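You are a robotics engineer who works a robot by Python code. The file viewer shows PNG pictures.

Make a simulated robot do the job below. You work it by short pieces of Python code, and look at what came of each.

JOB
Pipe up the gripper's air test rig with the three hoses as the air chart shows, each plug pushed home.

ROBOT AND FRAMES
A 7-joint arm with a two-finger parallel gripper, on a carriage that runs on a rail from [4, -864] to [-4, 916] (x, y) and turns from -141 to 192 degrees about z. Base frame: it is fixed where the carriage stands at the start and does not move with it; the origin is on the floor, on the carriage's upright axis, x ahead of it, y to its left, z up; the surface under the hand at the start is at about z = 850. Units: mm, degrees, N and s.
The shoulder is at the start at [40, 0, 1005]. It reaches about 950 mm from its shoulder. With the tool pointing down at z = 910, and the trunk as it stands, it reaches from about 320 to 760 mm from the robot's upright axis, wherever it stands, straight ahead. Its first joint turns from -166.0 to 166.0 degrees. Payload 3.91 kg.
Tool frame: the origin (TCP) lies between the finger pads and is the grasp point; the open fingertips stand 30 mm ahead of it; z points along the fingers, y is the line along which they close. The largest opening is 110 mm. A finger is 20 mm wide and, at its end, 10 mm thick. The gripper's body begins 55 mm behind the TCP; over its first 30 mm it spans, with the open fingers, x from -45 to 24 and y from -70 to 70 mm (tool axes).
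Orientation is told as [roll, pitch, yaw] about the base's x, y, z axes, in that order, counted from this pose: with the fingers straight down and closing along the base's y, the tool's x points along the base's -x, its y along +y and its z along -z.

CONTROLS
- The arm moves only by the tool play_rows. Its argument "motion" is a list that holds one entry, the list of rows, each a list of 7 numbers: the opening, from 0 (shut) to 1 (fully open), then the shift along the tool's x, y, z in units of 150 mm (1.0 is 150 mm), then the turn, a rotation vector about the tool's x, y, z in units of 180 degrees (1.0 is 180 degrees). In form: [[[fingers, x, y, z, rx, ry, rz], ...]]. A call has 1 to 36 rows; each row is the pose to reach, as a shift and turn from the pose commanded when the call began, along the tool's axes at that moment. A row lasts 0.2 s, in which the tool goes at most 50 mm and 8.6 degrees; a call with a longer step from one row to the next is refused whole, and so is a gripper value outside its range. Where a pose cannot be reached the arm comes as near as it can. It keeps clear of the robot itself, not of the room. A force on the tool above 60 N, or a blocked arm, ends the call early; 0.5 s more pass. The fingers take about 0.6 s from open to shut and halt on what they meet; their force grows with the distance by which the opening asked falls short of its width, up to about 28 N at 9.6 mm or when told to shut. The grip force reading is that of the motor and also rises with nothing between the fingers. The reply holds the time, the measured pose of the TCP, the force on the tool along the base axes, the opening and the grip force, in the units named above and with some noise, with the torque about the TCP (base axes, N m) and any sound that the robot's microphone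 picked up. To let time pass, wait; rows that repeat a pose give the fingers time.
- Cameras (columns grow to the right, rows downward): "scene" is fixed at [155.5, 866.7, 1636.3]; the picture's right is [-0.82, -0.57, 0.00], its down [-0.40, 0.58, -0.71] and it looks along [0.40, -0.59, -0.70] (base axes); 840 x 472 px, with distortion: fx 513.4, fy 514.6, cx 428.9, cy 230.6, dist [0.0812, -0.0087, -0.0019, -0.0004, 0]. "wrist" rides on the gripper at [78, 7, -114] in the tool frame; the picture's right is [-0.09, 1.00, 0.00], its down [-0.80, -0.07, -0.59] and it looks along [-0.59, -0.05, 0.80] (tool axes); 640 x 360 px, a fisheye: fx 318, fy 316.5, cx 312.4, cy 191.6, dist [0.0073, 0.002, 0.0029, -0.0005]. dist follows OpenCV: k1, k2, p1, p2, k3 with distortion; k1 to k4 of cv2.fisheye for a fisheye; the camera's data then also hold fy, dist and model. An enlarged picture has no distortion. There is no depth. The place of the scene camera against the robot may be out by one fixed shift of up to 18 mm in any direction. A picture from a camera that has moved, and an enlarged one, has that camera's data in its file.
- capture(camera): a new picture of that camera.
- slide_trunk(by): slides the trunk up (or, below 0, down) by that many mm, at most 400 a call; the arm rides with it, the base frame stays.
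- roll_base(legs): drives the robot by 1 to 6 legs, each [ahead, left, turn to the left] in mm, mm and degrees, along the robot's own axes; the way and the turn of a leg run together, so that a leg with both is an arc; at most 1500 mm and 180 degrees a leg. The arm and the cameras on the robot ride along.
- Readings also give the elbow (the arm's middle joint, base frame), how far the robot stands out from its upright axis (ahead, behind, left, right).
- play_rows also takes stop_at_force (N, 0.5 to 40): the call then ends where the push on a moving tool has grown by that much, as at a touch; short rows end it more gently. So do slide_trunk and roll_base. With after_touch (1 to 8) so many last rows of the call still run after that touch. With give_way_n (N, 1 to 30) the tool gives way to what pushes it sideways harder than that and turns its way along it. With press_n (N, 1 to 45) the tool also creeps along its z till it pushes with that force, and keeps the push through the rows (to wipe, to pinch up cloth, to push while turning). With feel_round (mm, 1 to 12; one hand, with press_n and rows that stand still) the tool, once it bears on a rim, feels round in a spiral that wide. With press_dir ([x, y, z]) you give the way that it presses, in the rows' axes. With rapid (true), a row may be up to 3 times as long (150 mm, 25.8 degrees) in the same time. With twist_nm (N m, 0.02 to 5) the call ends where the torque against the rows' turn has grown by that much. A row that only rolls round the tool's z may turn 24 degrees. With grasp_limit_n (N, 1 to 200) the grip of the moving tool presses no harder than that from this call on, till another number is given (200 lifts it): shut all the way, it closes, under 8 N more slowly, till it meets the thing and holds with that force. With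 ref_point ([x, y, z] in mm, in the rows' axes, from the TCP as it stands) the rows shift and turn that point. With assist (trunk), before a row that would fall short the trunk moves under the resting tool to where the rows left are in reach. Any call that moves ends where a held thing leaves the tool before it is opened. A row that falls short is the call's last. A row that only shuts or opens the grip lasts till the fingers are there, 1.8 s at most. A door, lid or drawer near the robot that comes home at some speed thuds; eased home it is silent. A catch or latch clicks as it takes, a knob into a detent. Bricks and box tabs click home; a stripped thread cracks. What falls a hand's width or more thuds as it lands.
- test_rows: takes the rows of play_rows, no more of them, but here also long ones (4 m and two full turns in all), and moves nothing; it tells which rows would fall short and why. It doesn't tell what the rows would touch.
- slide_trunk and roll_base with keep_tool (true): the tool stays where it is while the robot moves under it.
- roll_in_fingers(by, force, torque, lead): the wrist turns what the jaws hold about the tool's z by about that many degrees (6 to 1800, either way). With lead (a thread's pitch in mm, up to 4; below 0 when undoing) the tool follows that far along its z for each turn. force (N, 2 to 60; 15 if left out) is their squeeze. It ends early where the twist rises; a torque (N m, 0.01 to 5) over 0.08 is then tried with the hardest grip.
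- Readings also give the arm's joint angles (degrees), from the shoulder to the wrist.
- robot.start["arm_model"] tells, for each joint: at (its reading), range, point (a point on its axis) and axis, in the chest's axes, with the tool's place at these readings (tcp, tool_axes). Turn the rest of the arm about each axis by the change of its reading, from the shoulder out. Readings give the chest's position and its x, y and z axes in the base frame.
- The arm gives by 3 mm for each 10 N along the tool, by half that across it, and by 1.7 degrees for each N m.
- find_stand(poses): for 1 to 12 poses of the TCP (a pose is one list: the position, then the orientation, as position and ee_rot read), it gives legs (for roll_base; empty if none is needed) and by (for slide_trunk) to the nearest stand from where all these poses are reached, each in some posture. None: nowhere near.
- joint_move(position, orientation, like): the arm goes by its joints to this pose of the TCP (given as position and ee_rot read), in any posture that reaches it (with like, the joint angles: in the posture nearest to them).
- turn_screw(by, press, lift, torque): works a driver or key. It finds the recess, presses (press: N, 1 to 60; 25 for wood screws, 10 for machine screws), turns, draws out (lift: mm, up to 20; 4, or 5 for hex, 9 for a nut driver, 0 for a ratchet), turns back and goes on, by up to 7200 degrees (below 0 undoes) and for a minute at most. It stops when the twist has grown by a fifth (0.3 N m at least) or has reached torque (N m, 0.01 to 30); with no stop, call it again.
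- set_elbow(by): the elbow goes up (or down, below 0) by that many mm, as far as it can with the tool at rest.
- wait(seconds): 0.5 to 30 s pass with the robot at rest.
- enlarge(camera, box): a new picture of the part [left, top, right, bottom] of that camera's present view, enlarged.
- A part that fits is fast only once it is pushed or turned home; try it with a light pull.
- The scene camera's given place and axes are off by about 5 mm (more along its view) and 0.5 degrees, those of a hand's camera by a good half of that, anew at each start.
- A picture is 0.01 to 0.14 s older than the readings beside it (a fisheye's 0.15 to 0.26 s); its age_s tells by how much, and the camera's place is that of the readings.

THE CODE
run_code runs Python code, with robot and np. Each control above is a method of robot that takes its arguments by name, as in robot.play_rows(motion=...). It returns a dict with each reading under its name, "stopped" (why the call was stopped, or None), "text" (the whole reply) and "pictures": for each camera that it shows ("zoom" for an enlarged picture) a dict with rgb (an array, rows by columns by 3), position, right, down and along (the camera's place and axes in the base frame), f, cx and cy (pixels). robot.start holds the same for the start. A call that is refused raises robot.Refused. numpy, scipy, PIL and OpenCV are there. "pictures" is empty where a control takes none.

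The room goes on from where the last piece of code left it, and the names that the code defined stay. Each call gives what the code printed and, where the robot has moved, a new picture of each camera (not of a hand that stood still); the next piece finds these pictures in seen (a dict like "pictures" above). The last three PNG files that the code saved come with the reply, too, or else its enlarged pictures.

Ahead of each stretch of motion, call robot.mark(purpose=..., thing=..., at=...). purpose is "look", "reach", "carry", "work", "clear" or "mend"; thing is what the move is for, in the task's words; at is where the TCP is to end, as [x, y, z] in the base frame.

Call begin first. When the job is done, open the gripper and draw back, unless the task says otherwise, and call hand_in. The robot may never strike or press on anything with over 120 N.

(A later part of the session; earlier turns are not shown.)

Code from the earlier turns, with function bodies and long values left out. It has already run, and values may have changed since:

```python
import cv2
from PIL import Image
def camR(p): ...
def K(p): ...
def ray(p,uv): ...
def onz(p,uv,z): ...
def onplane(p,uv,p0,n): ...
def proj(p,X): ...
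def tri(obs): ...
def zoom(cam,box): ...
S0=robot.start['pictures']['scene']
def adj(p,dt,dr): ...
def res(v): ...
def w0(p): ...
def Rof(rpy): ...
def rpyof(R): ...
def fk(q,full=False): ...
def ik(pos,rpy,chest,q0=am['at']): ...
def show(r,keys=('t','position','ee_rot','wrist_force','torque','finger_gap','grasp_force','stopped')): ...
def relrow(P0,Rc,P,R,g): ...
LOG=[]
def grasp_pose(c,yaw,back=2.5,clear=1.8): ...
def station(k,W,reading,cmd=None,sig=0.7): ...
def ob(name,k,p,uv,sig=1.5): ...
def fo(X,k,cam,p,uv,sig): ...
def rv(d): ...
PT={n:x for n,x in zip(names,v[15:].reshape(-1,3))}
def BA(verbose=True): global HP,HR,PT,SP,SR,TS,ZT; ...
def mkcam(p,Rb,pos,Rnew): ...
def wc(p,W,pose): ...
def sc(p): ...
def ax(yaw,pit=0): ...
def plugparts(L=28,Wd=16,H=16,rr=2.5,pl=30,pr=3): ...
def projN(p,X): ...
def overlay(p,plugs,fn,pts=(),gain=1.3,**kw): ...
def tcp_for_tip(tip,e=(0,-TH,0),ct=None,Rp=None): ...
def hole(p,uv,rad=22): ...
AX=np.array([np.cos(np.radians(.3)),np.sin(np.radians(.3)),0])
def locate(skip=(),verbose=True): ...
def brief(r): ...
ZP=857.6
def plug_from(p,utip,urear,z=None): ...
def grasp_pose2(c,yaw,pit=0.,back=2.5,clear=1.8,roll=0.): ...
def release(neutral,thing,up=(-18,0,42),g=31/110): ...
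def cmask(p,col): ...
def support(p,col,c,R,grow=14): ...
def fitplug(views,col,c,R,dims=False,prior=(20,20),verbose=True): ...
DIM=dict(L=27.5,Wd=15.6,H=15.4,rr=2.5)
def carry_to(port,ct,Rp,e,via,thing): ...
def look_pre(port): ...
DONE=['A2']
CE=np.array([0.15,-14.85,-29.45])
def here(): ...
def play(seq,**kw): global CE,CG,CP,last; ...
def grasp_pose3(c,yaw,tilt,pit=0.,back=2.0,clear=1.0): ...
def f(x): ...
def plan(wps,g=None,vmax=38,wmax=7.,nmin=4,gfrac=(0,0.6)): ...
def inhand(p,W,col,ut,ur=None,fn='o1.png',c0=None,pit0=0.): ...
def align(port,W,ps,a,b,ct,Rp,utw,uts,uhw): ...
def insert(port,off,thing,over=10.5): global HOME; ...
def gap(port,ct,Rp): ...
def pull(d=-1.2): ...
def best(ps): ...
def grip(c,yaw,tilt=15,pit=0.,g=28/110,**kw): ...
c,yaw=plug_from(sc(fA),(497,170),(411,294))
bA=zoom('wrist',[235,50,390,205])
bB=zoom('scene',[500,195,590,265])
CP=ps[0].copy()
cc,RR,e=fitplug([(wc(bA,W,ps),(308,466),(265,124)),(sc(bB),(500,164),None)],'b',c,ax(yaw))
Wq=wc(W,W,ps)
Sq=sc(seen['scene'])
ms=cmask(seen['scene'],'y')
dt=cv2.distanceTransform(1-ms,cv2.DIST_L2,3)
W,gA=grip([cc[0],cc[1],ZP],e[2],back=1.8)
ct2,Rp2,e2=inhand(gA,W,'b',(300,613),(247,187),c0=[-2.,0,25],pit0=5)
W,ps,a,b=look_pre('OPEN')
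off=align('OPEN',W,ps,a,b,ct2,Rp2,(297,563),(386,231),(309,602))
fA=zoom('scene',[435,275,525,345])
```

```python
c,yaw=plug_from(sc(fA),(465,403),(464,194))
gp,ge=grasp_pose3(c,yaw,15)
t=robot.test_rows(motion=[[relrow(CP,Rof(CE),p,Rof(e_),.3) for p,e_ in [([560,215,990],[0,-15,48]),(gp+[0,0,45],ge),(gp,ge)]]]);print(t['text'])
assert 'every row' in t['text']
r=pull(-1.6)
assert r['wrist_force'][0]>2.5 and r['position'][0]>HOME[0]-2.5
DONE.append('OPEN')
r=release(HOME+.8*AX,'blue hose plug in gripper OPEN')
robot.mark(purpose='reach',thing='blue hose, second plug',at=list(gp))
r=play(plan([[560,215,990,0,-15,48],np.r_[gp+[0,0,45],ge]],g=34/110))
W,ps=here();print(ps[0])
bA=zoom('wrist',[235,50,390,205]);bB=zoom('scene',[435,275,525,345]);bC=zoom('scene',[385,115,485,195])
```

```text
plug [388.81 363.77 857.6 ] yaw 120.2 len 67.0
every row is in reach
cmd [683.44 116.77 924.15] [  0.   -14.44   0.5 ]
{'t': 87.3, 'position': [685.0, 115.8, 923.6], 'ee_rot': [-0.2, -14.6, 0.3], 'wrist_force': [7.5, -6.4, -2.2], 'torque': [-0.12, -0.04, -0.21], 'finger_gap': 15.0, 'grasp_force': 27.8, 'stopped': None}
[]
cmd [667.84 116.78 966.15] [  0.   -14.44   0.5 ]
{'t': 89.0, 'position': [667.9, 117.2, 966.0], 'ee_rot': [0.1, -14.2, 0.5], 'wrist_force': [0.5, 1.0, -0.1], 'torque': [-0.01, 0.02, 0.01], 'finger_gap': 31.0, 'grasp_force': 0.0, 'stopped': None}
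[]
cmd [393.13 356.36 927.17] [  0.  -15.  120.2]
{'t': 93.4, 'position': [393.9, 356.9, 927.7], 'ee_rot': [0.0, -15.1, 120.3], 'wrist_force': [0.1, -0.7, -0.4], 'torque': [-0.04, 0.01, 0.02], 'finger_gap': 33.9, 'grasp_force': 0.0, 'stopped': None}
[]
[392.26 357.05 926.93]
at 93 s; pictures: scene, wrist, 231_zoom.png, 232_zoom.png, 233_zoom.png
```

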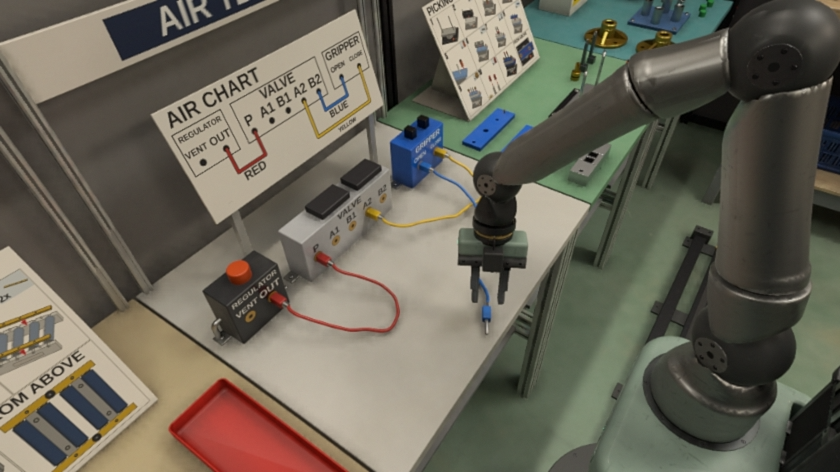

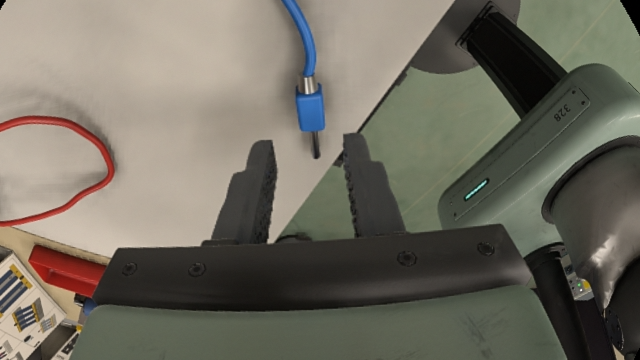

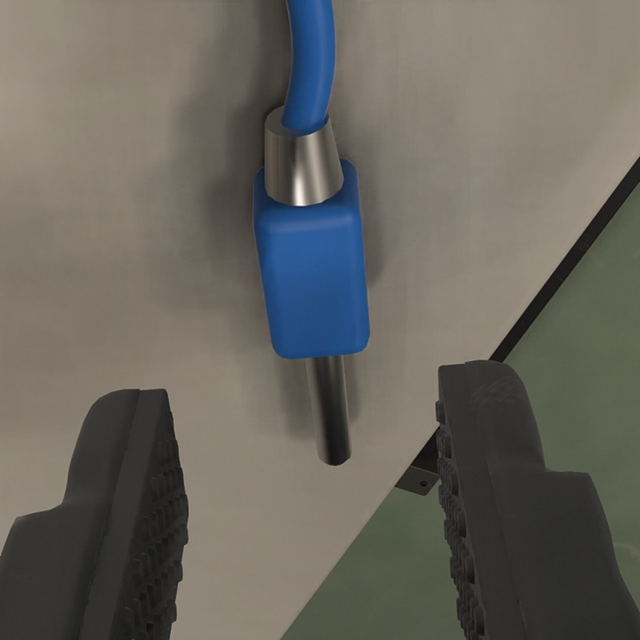

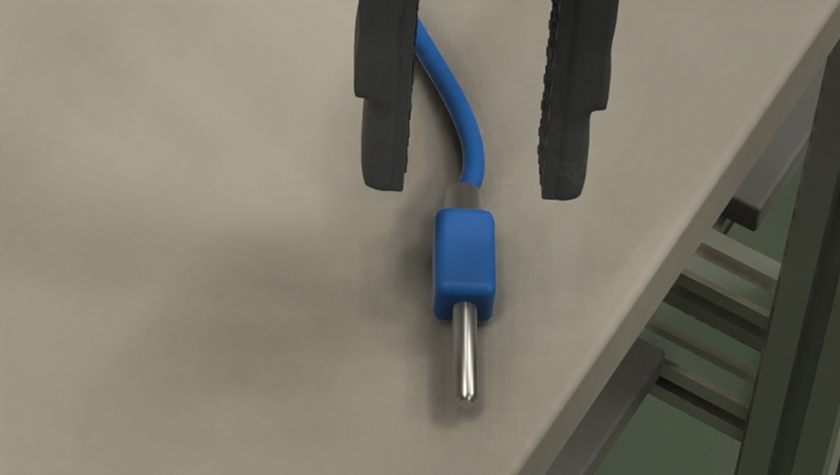

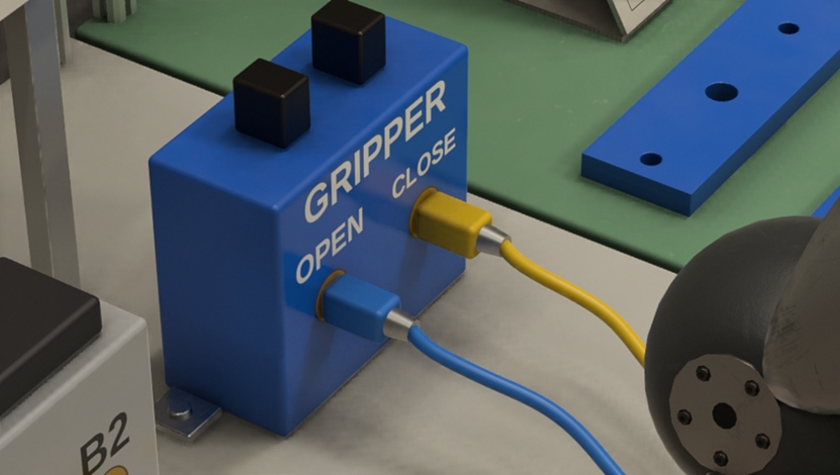

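```python
ps=best(ps);CP=ps[0].copy()
cc,RR,e=fitplug([(wc(bA,W,ps),(335,465),(297,121)),(sc(bB),(467,408),None)],'b',c,ax(yaw))
assert np.linalg.norm(cc-c)<4
for u in [(384,218),(392,224),(404,226),(420,222),(440,218),(458,214),(472,204)]: print(onz(sc(S0),u,895),onz(sc(S0),u,880))
W,gA=grip([cc[0],cc[1],ZP],e[2],back=1.8)
```

```text
fit [387.74 363.34 858.5 ] roll -0.4 nose-up -0.6 yaw 120.5 cost 52.0 []
[672.41 297.97 895.  ] [683.07 286.04 880.  ]
[647.99 302.83 895.  ] [658.15 291.   880.  ]
[624.31 293.82 895.  ] [633.97 281.81 880.  ]
[604.17 266.11 895.  ] [613.42 253.52 880.  ]
[576.89 233.37 895.  ] [585.58 220.11 880.  ]
[552.63 202.47 895.  ] [560.82 188.57 880.  ]
[544.62 159.78 895.  ] [552.64 145.   880.  ]
cmd [391.99 356.11 882.17] [  0.   -15.   120.48]
{'t': 95.7, 'position': [392.0, 355.8, 882.4], 'ee_rot': [0.0, -15.2, 120.3], 'wrist_force': [0.1, 0.9, 0.6], 'torque': [0.02, 0.0, -0.03], 'finger_gap': 15.1, 'grasp_force': 28.1, 'stopped': None}
[]
at 96 s; pictures: scene, wrist, o1.png
```

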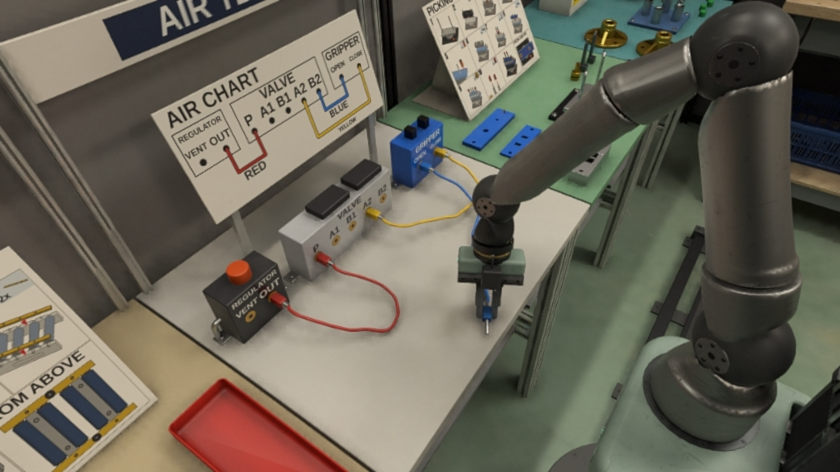

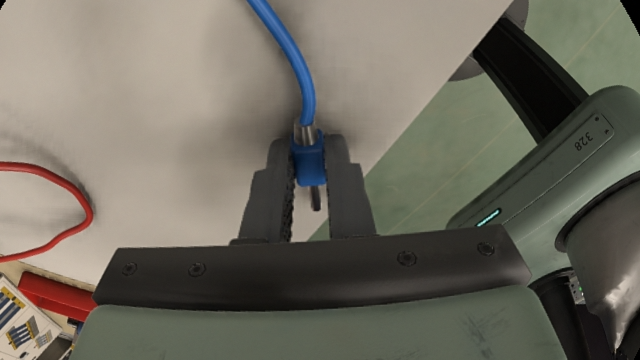

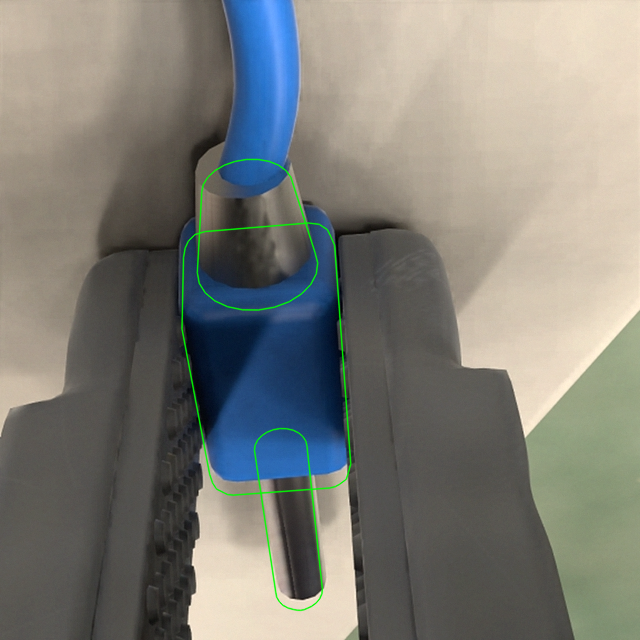

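```python
ct2,Rp2,e2=inhand(gA,W,'b',(304,599),(243,170),c0=[-.4,0,25.3],pit0=5)
assert abs(e2[1]+5)<2
r=carry_to('B2',ct2,Rp2,e2,[[435,345,930,0,-15,102],[595,275,958,0,-15,26]],'blue hose plug to valve B2')
W,ps,a,b=look_pre('B2')
```

```text
fit [  9.74   0.01 -24.24] roll -0.7 nose-up 5.3 yaw 0.6 cost 3.5 []
ct [-0.87  0.01 26.11] tip [ 53.55   0.46 -20.14]
axis [1.   0.01 0.  ] [645.38 253.65 923.91] [  0.   -14.66  -0.29]
cmd [645.38 253.65 923.91] [  0.   -14.66  -0.29]
{'t': 100.1, 'position': [645.6, 253.7, 923.4], 'ee_rot': [0.0, -14.7, -0.3], 'wrist_force': [0.4, -0.2, 0.1], 'torque': [-0.01, -0.01, 0.04], 'finger_gap': 15.0, 'grasp_force': 28.0, 'stopped': None}
[]
located [] [644.71 253.58 922.74] [ -0.11 -14.73  -0.17] cost 0.00
at 100 s; pictures: scene, wrist, o1.png, a.png, b.png
```

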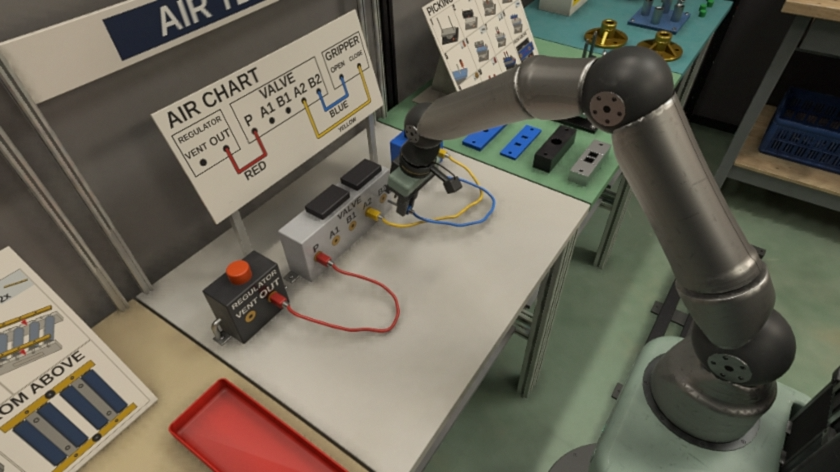

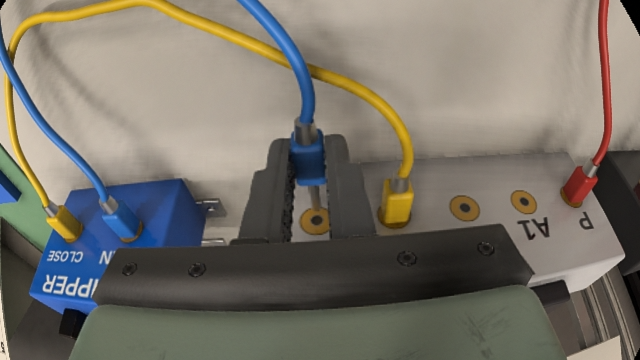

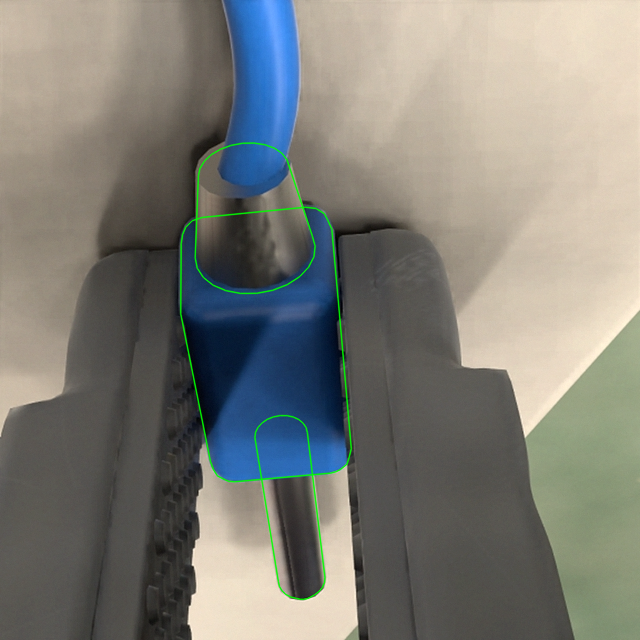

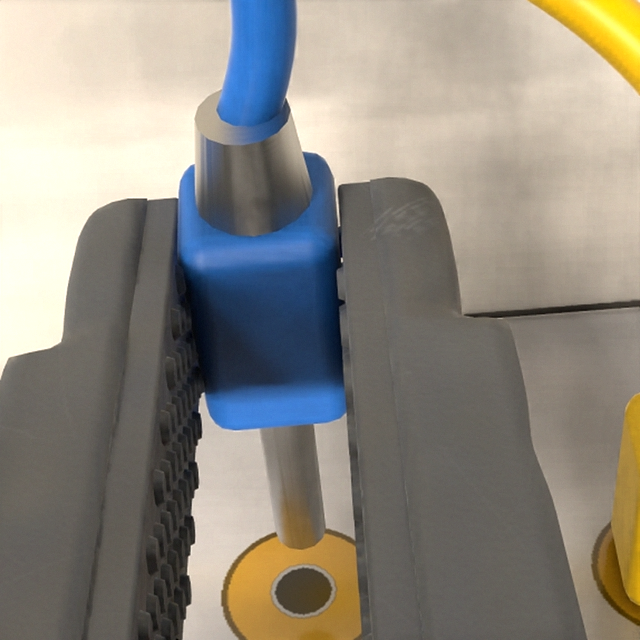

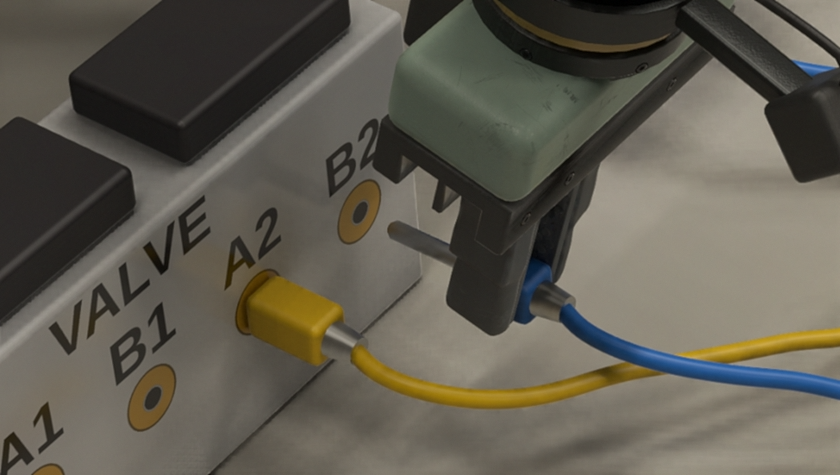

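```python
off=align('B2',W,ps,a,b,ct2,Rp2,(303,549),(388,227),(303,591));print(off)
assert abs(off[0]-12)<2 and np.abs(off[1:]).max()<2.5
off[2]+=0.2;off[1]-=0.15
r=insert('B2',off,'blue hose plug into valve B2',over=10)
gap('B2',ct2,Rp2)
```

```text
stereo miss [0.11, 0.11]
hole px [303.07 591.02] 2912 pose [645.6  254.5  923.88] axis [1.0, 0.007, 0.001] offsets [array([11.81, -0.78,  0.05]), array([12.27, -0.8 , -0.29])]
[12.04 -0.79 -0.12]
cmd [665.43 252.81 923.99] [  0.   -14.66  -0.29]
{'t': 101.7, 'position': [667.5, 253.0, 924.6], 'ee_rot': [0.0, -14.7, -0.2], 'wrist_force': [0.9, -0.1, -0.4], 'torque': [0.02, 0.0, 0.03], 'finger_gap': 15.0, 'grasp_force': 28.1, 'stopped': None}
[]
cmd [697.43 252.98 923.99] [  0.   -14.66  -0.29]
{'t': 103.9, 'position': [688.7, 253.6, 925.0], 'ee_rot': [0.2, -13.1, 0.0], 'wrist_force': [-28.9, 3.0, 3.6], 'torque': [0.08, 0.49, 0.1], 'finger_gap': 15.1, 'grasp_force': 28.6, 'stopped': None}
['heard: snap']
located [] [688.14 254.49 923.89] [  0.12 -13.16   0.03] cost 0.00
gap [-0.1  -0.8   0.58]
at 104 s; pictures: scene, wrist, o1.png
```

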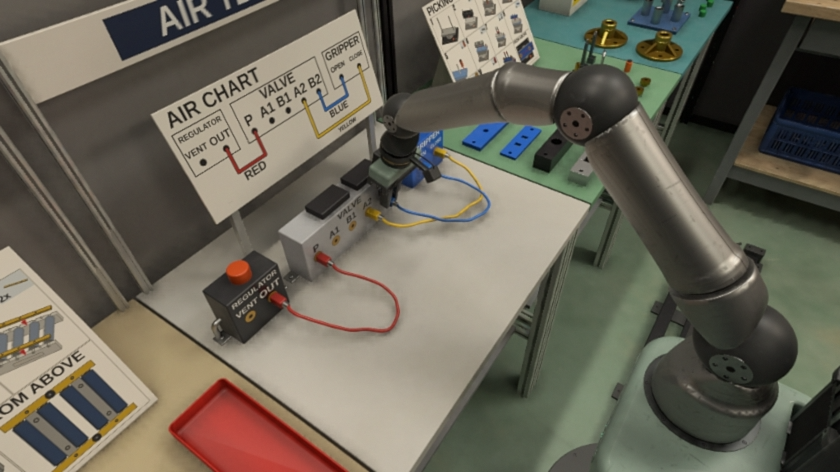

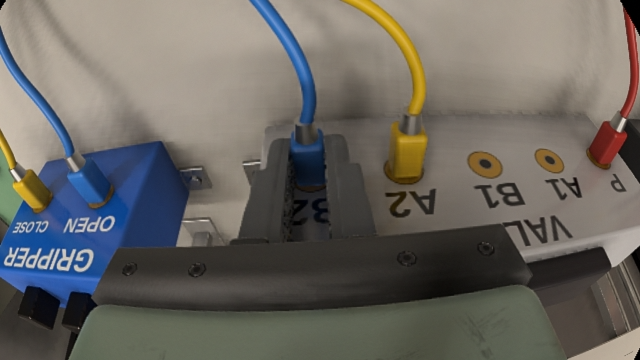

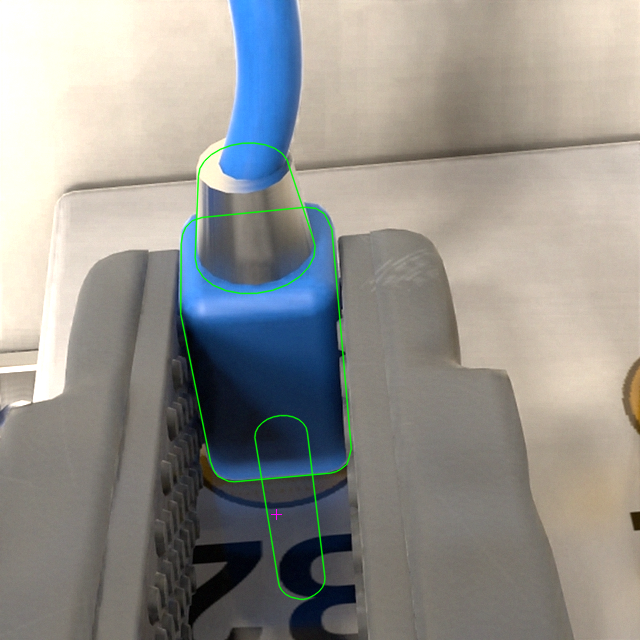

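```python
r=pull(-2.2)
assert r['wrist_force'][0]>2.5 and r['position'][0]>HOME[0]-2.5
DONE.append('B2')
end=np.array([520,254,1110.])
robot.mark(purpose='clear',thing='blue hose plug in valve B2',at=list(end))
e=CE.copy();r=play([(HOME-.2*AX,e,0.),(HOME-.2*AX,e,31/110)])
r=play(plan([np.r_[HOME+[-18,0,45],e],np.r_[end,e]],g=1.0,gfrac=(.4,.9)))
W,ps=here()
f1=zoom('scene',[225,235,345,330]);f2=zoom('scene',[345,135,465,235]);f3=zoom('wrist',[130,90,550,250])
```

```text
cmd [685.23 252.92 923.99] [  0.   -14.66  -0.29]
{'t': 104.8, 'position': [688.1, 254.1, 924.3], 'ee_rot': [0.2, -14.6, 0.0], 'wrist_force': [4.1, 2.0, -0.5], 'torque': [0.03, 0.11, 0.07], 'finger_gap': 15.0, 'grasp_force': 27.9, 'stopped': None}
[]
cmd [687.23 252.93 923.99] [  0.   -14.66  -0.29]
{'t': 105.5, 'position': [688.2, 253.8, 924.5], 'ee_rot': [0.1, -14.7, -0.3], 'wrist_force': [0.3, -0.8, 0.2], 'torque': [0.0, 0.02, 0.02], 'finger_gap': 30.9, 'grasp_force': 0.0, 'stopped': None}
[]
cmd [ 520.  254. 1110.] [  0.   -14.66  -0.29]
{'t': 108.2, 'position': [521.1, 252.9, 1110.6], 'ee_rot': [-0.2, -14.7, -0.4], 'wrist_force': [0.1, -0.9, 0.2], 'torque': [-0.03, 0.0, 0.05], 'finger_gap': 110.0, 'grasp_force': 0.0, 'stopped': None}
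[]
at 108 s; pictures: scene, wrist, 257_zoom.png, 258_zoom.png, 259_zoom.png
```

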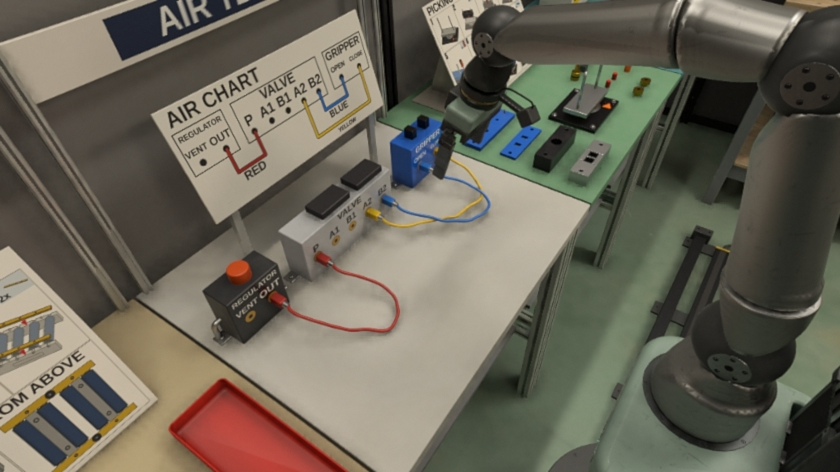

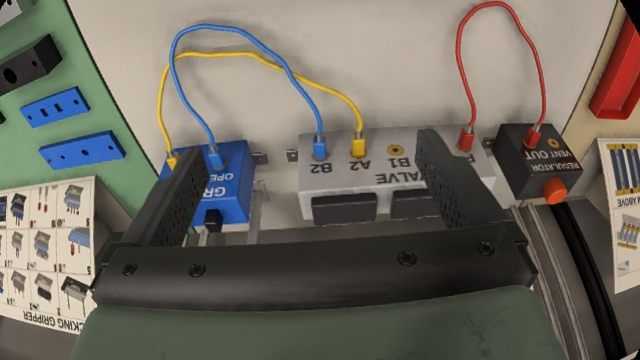

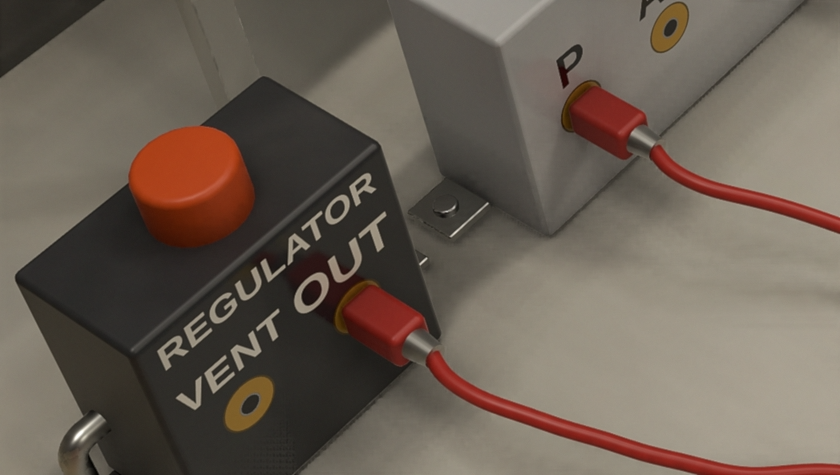

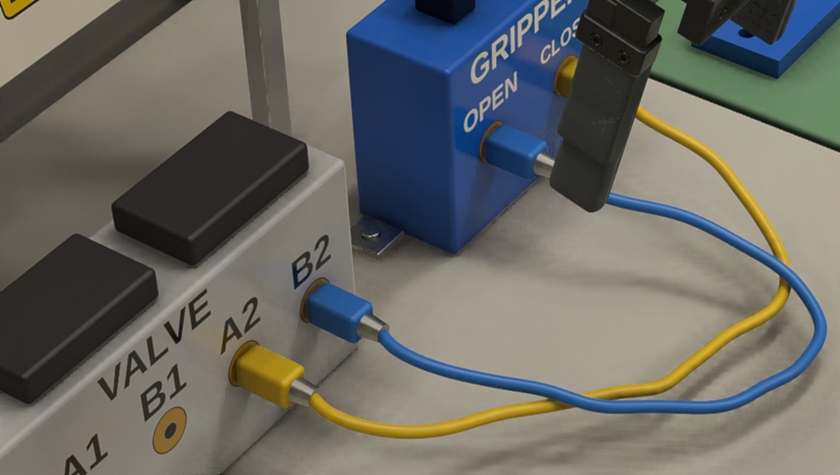

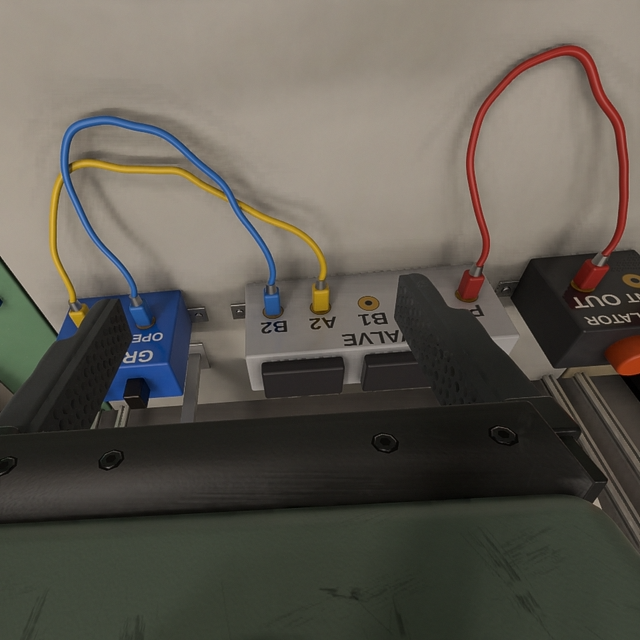

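```python
seat=lambda ns:[(PT[n]-14*AX,ax(.3)) for n in ns]
overlay(sc(f1),seat(['OUT','P']),'o1.png',**DIM);overlay(sc(f2),seat(['A2','B2','OPEN','CLOSE']),'o2.png',**DIM);overlay(sc(bC),seat(['OPEN','CLOSE']),'o3.png',**DIM)
print([(l[2]['t'],l[2].get('heard')) for l in LOG if l[2].get('heard')])
```

```text
[(19.8, 'snap'), (38.2, 'snap'), (54.0, 'snap'), (71.0, 'snap'), (86.4, 'snap'), (103.9, 'snap')]
at 108 s; pictures: o1.png, o2.png, o3.png
```

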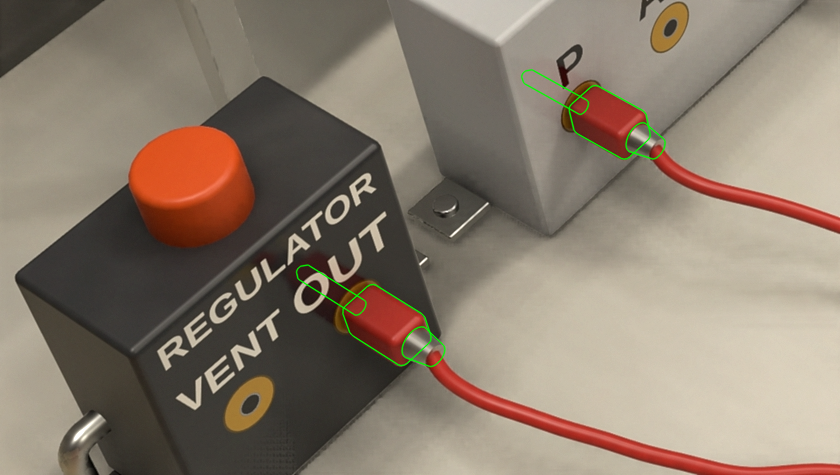

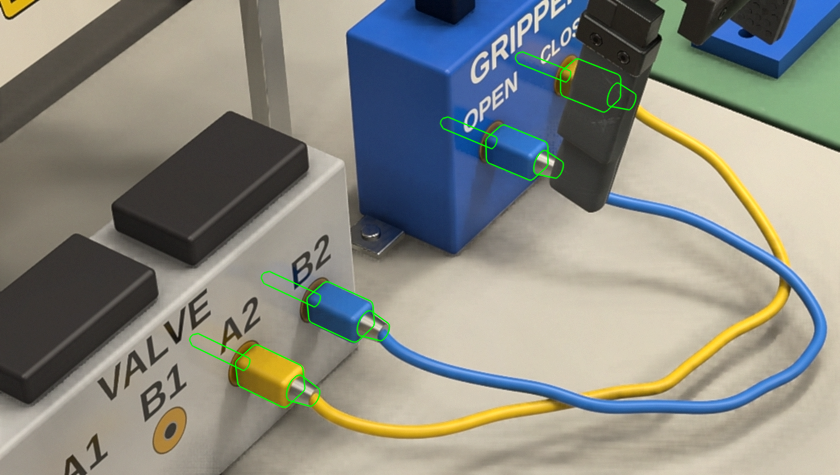

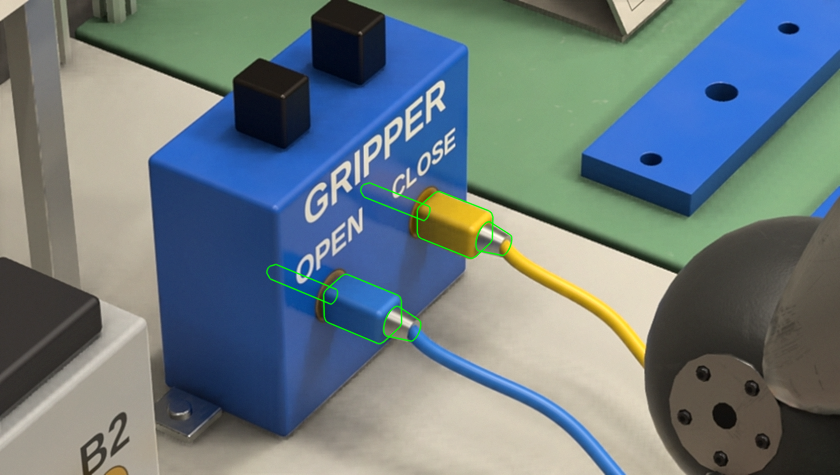

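Request:
hand_in()

```text
Handed in.
```

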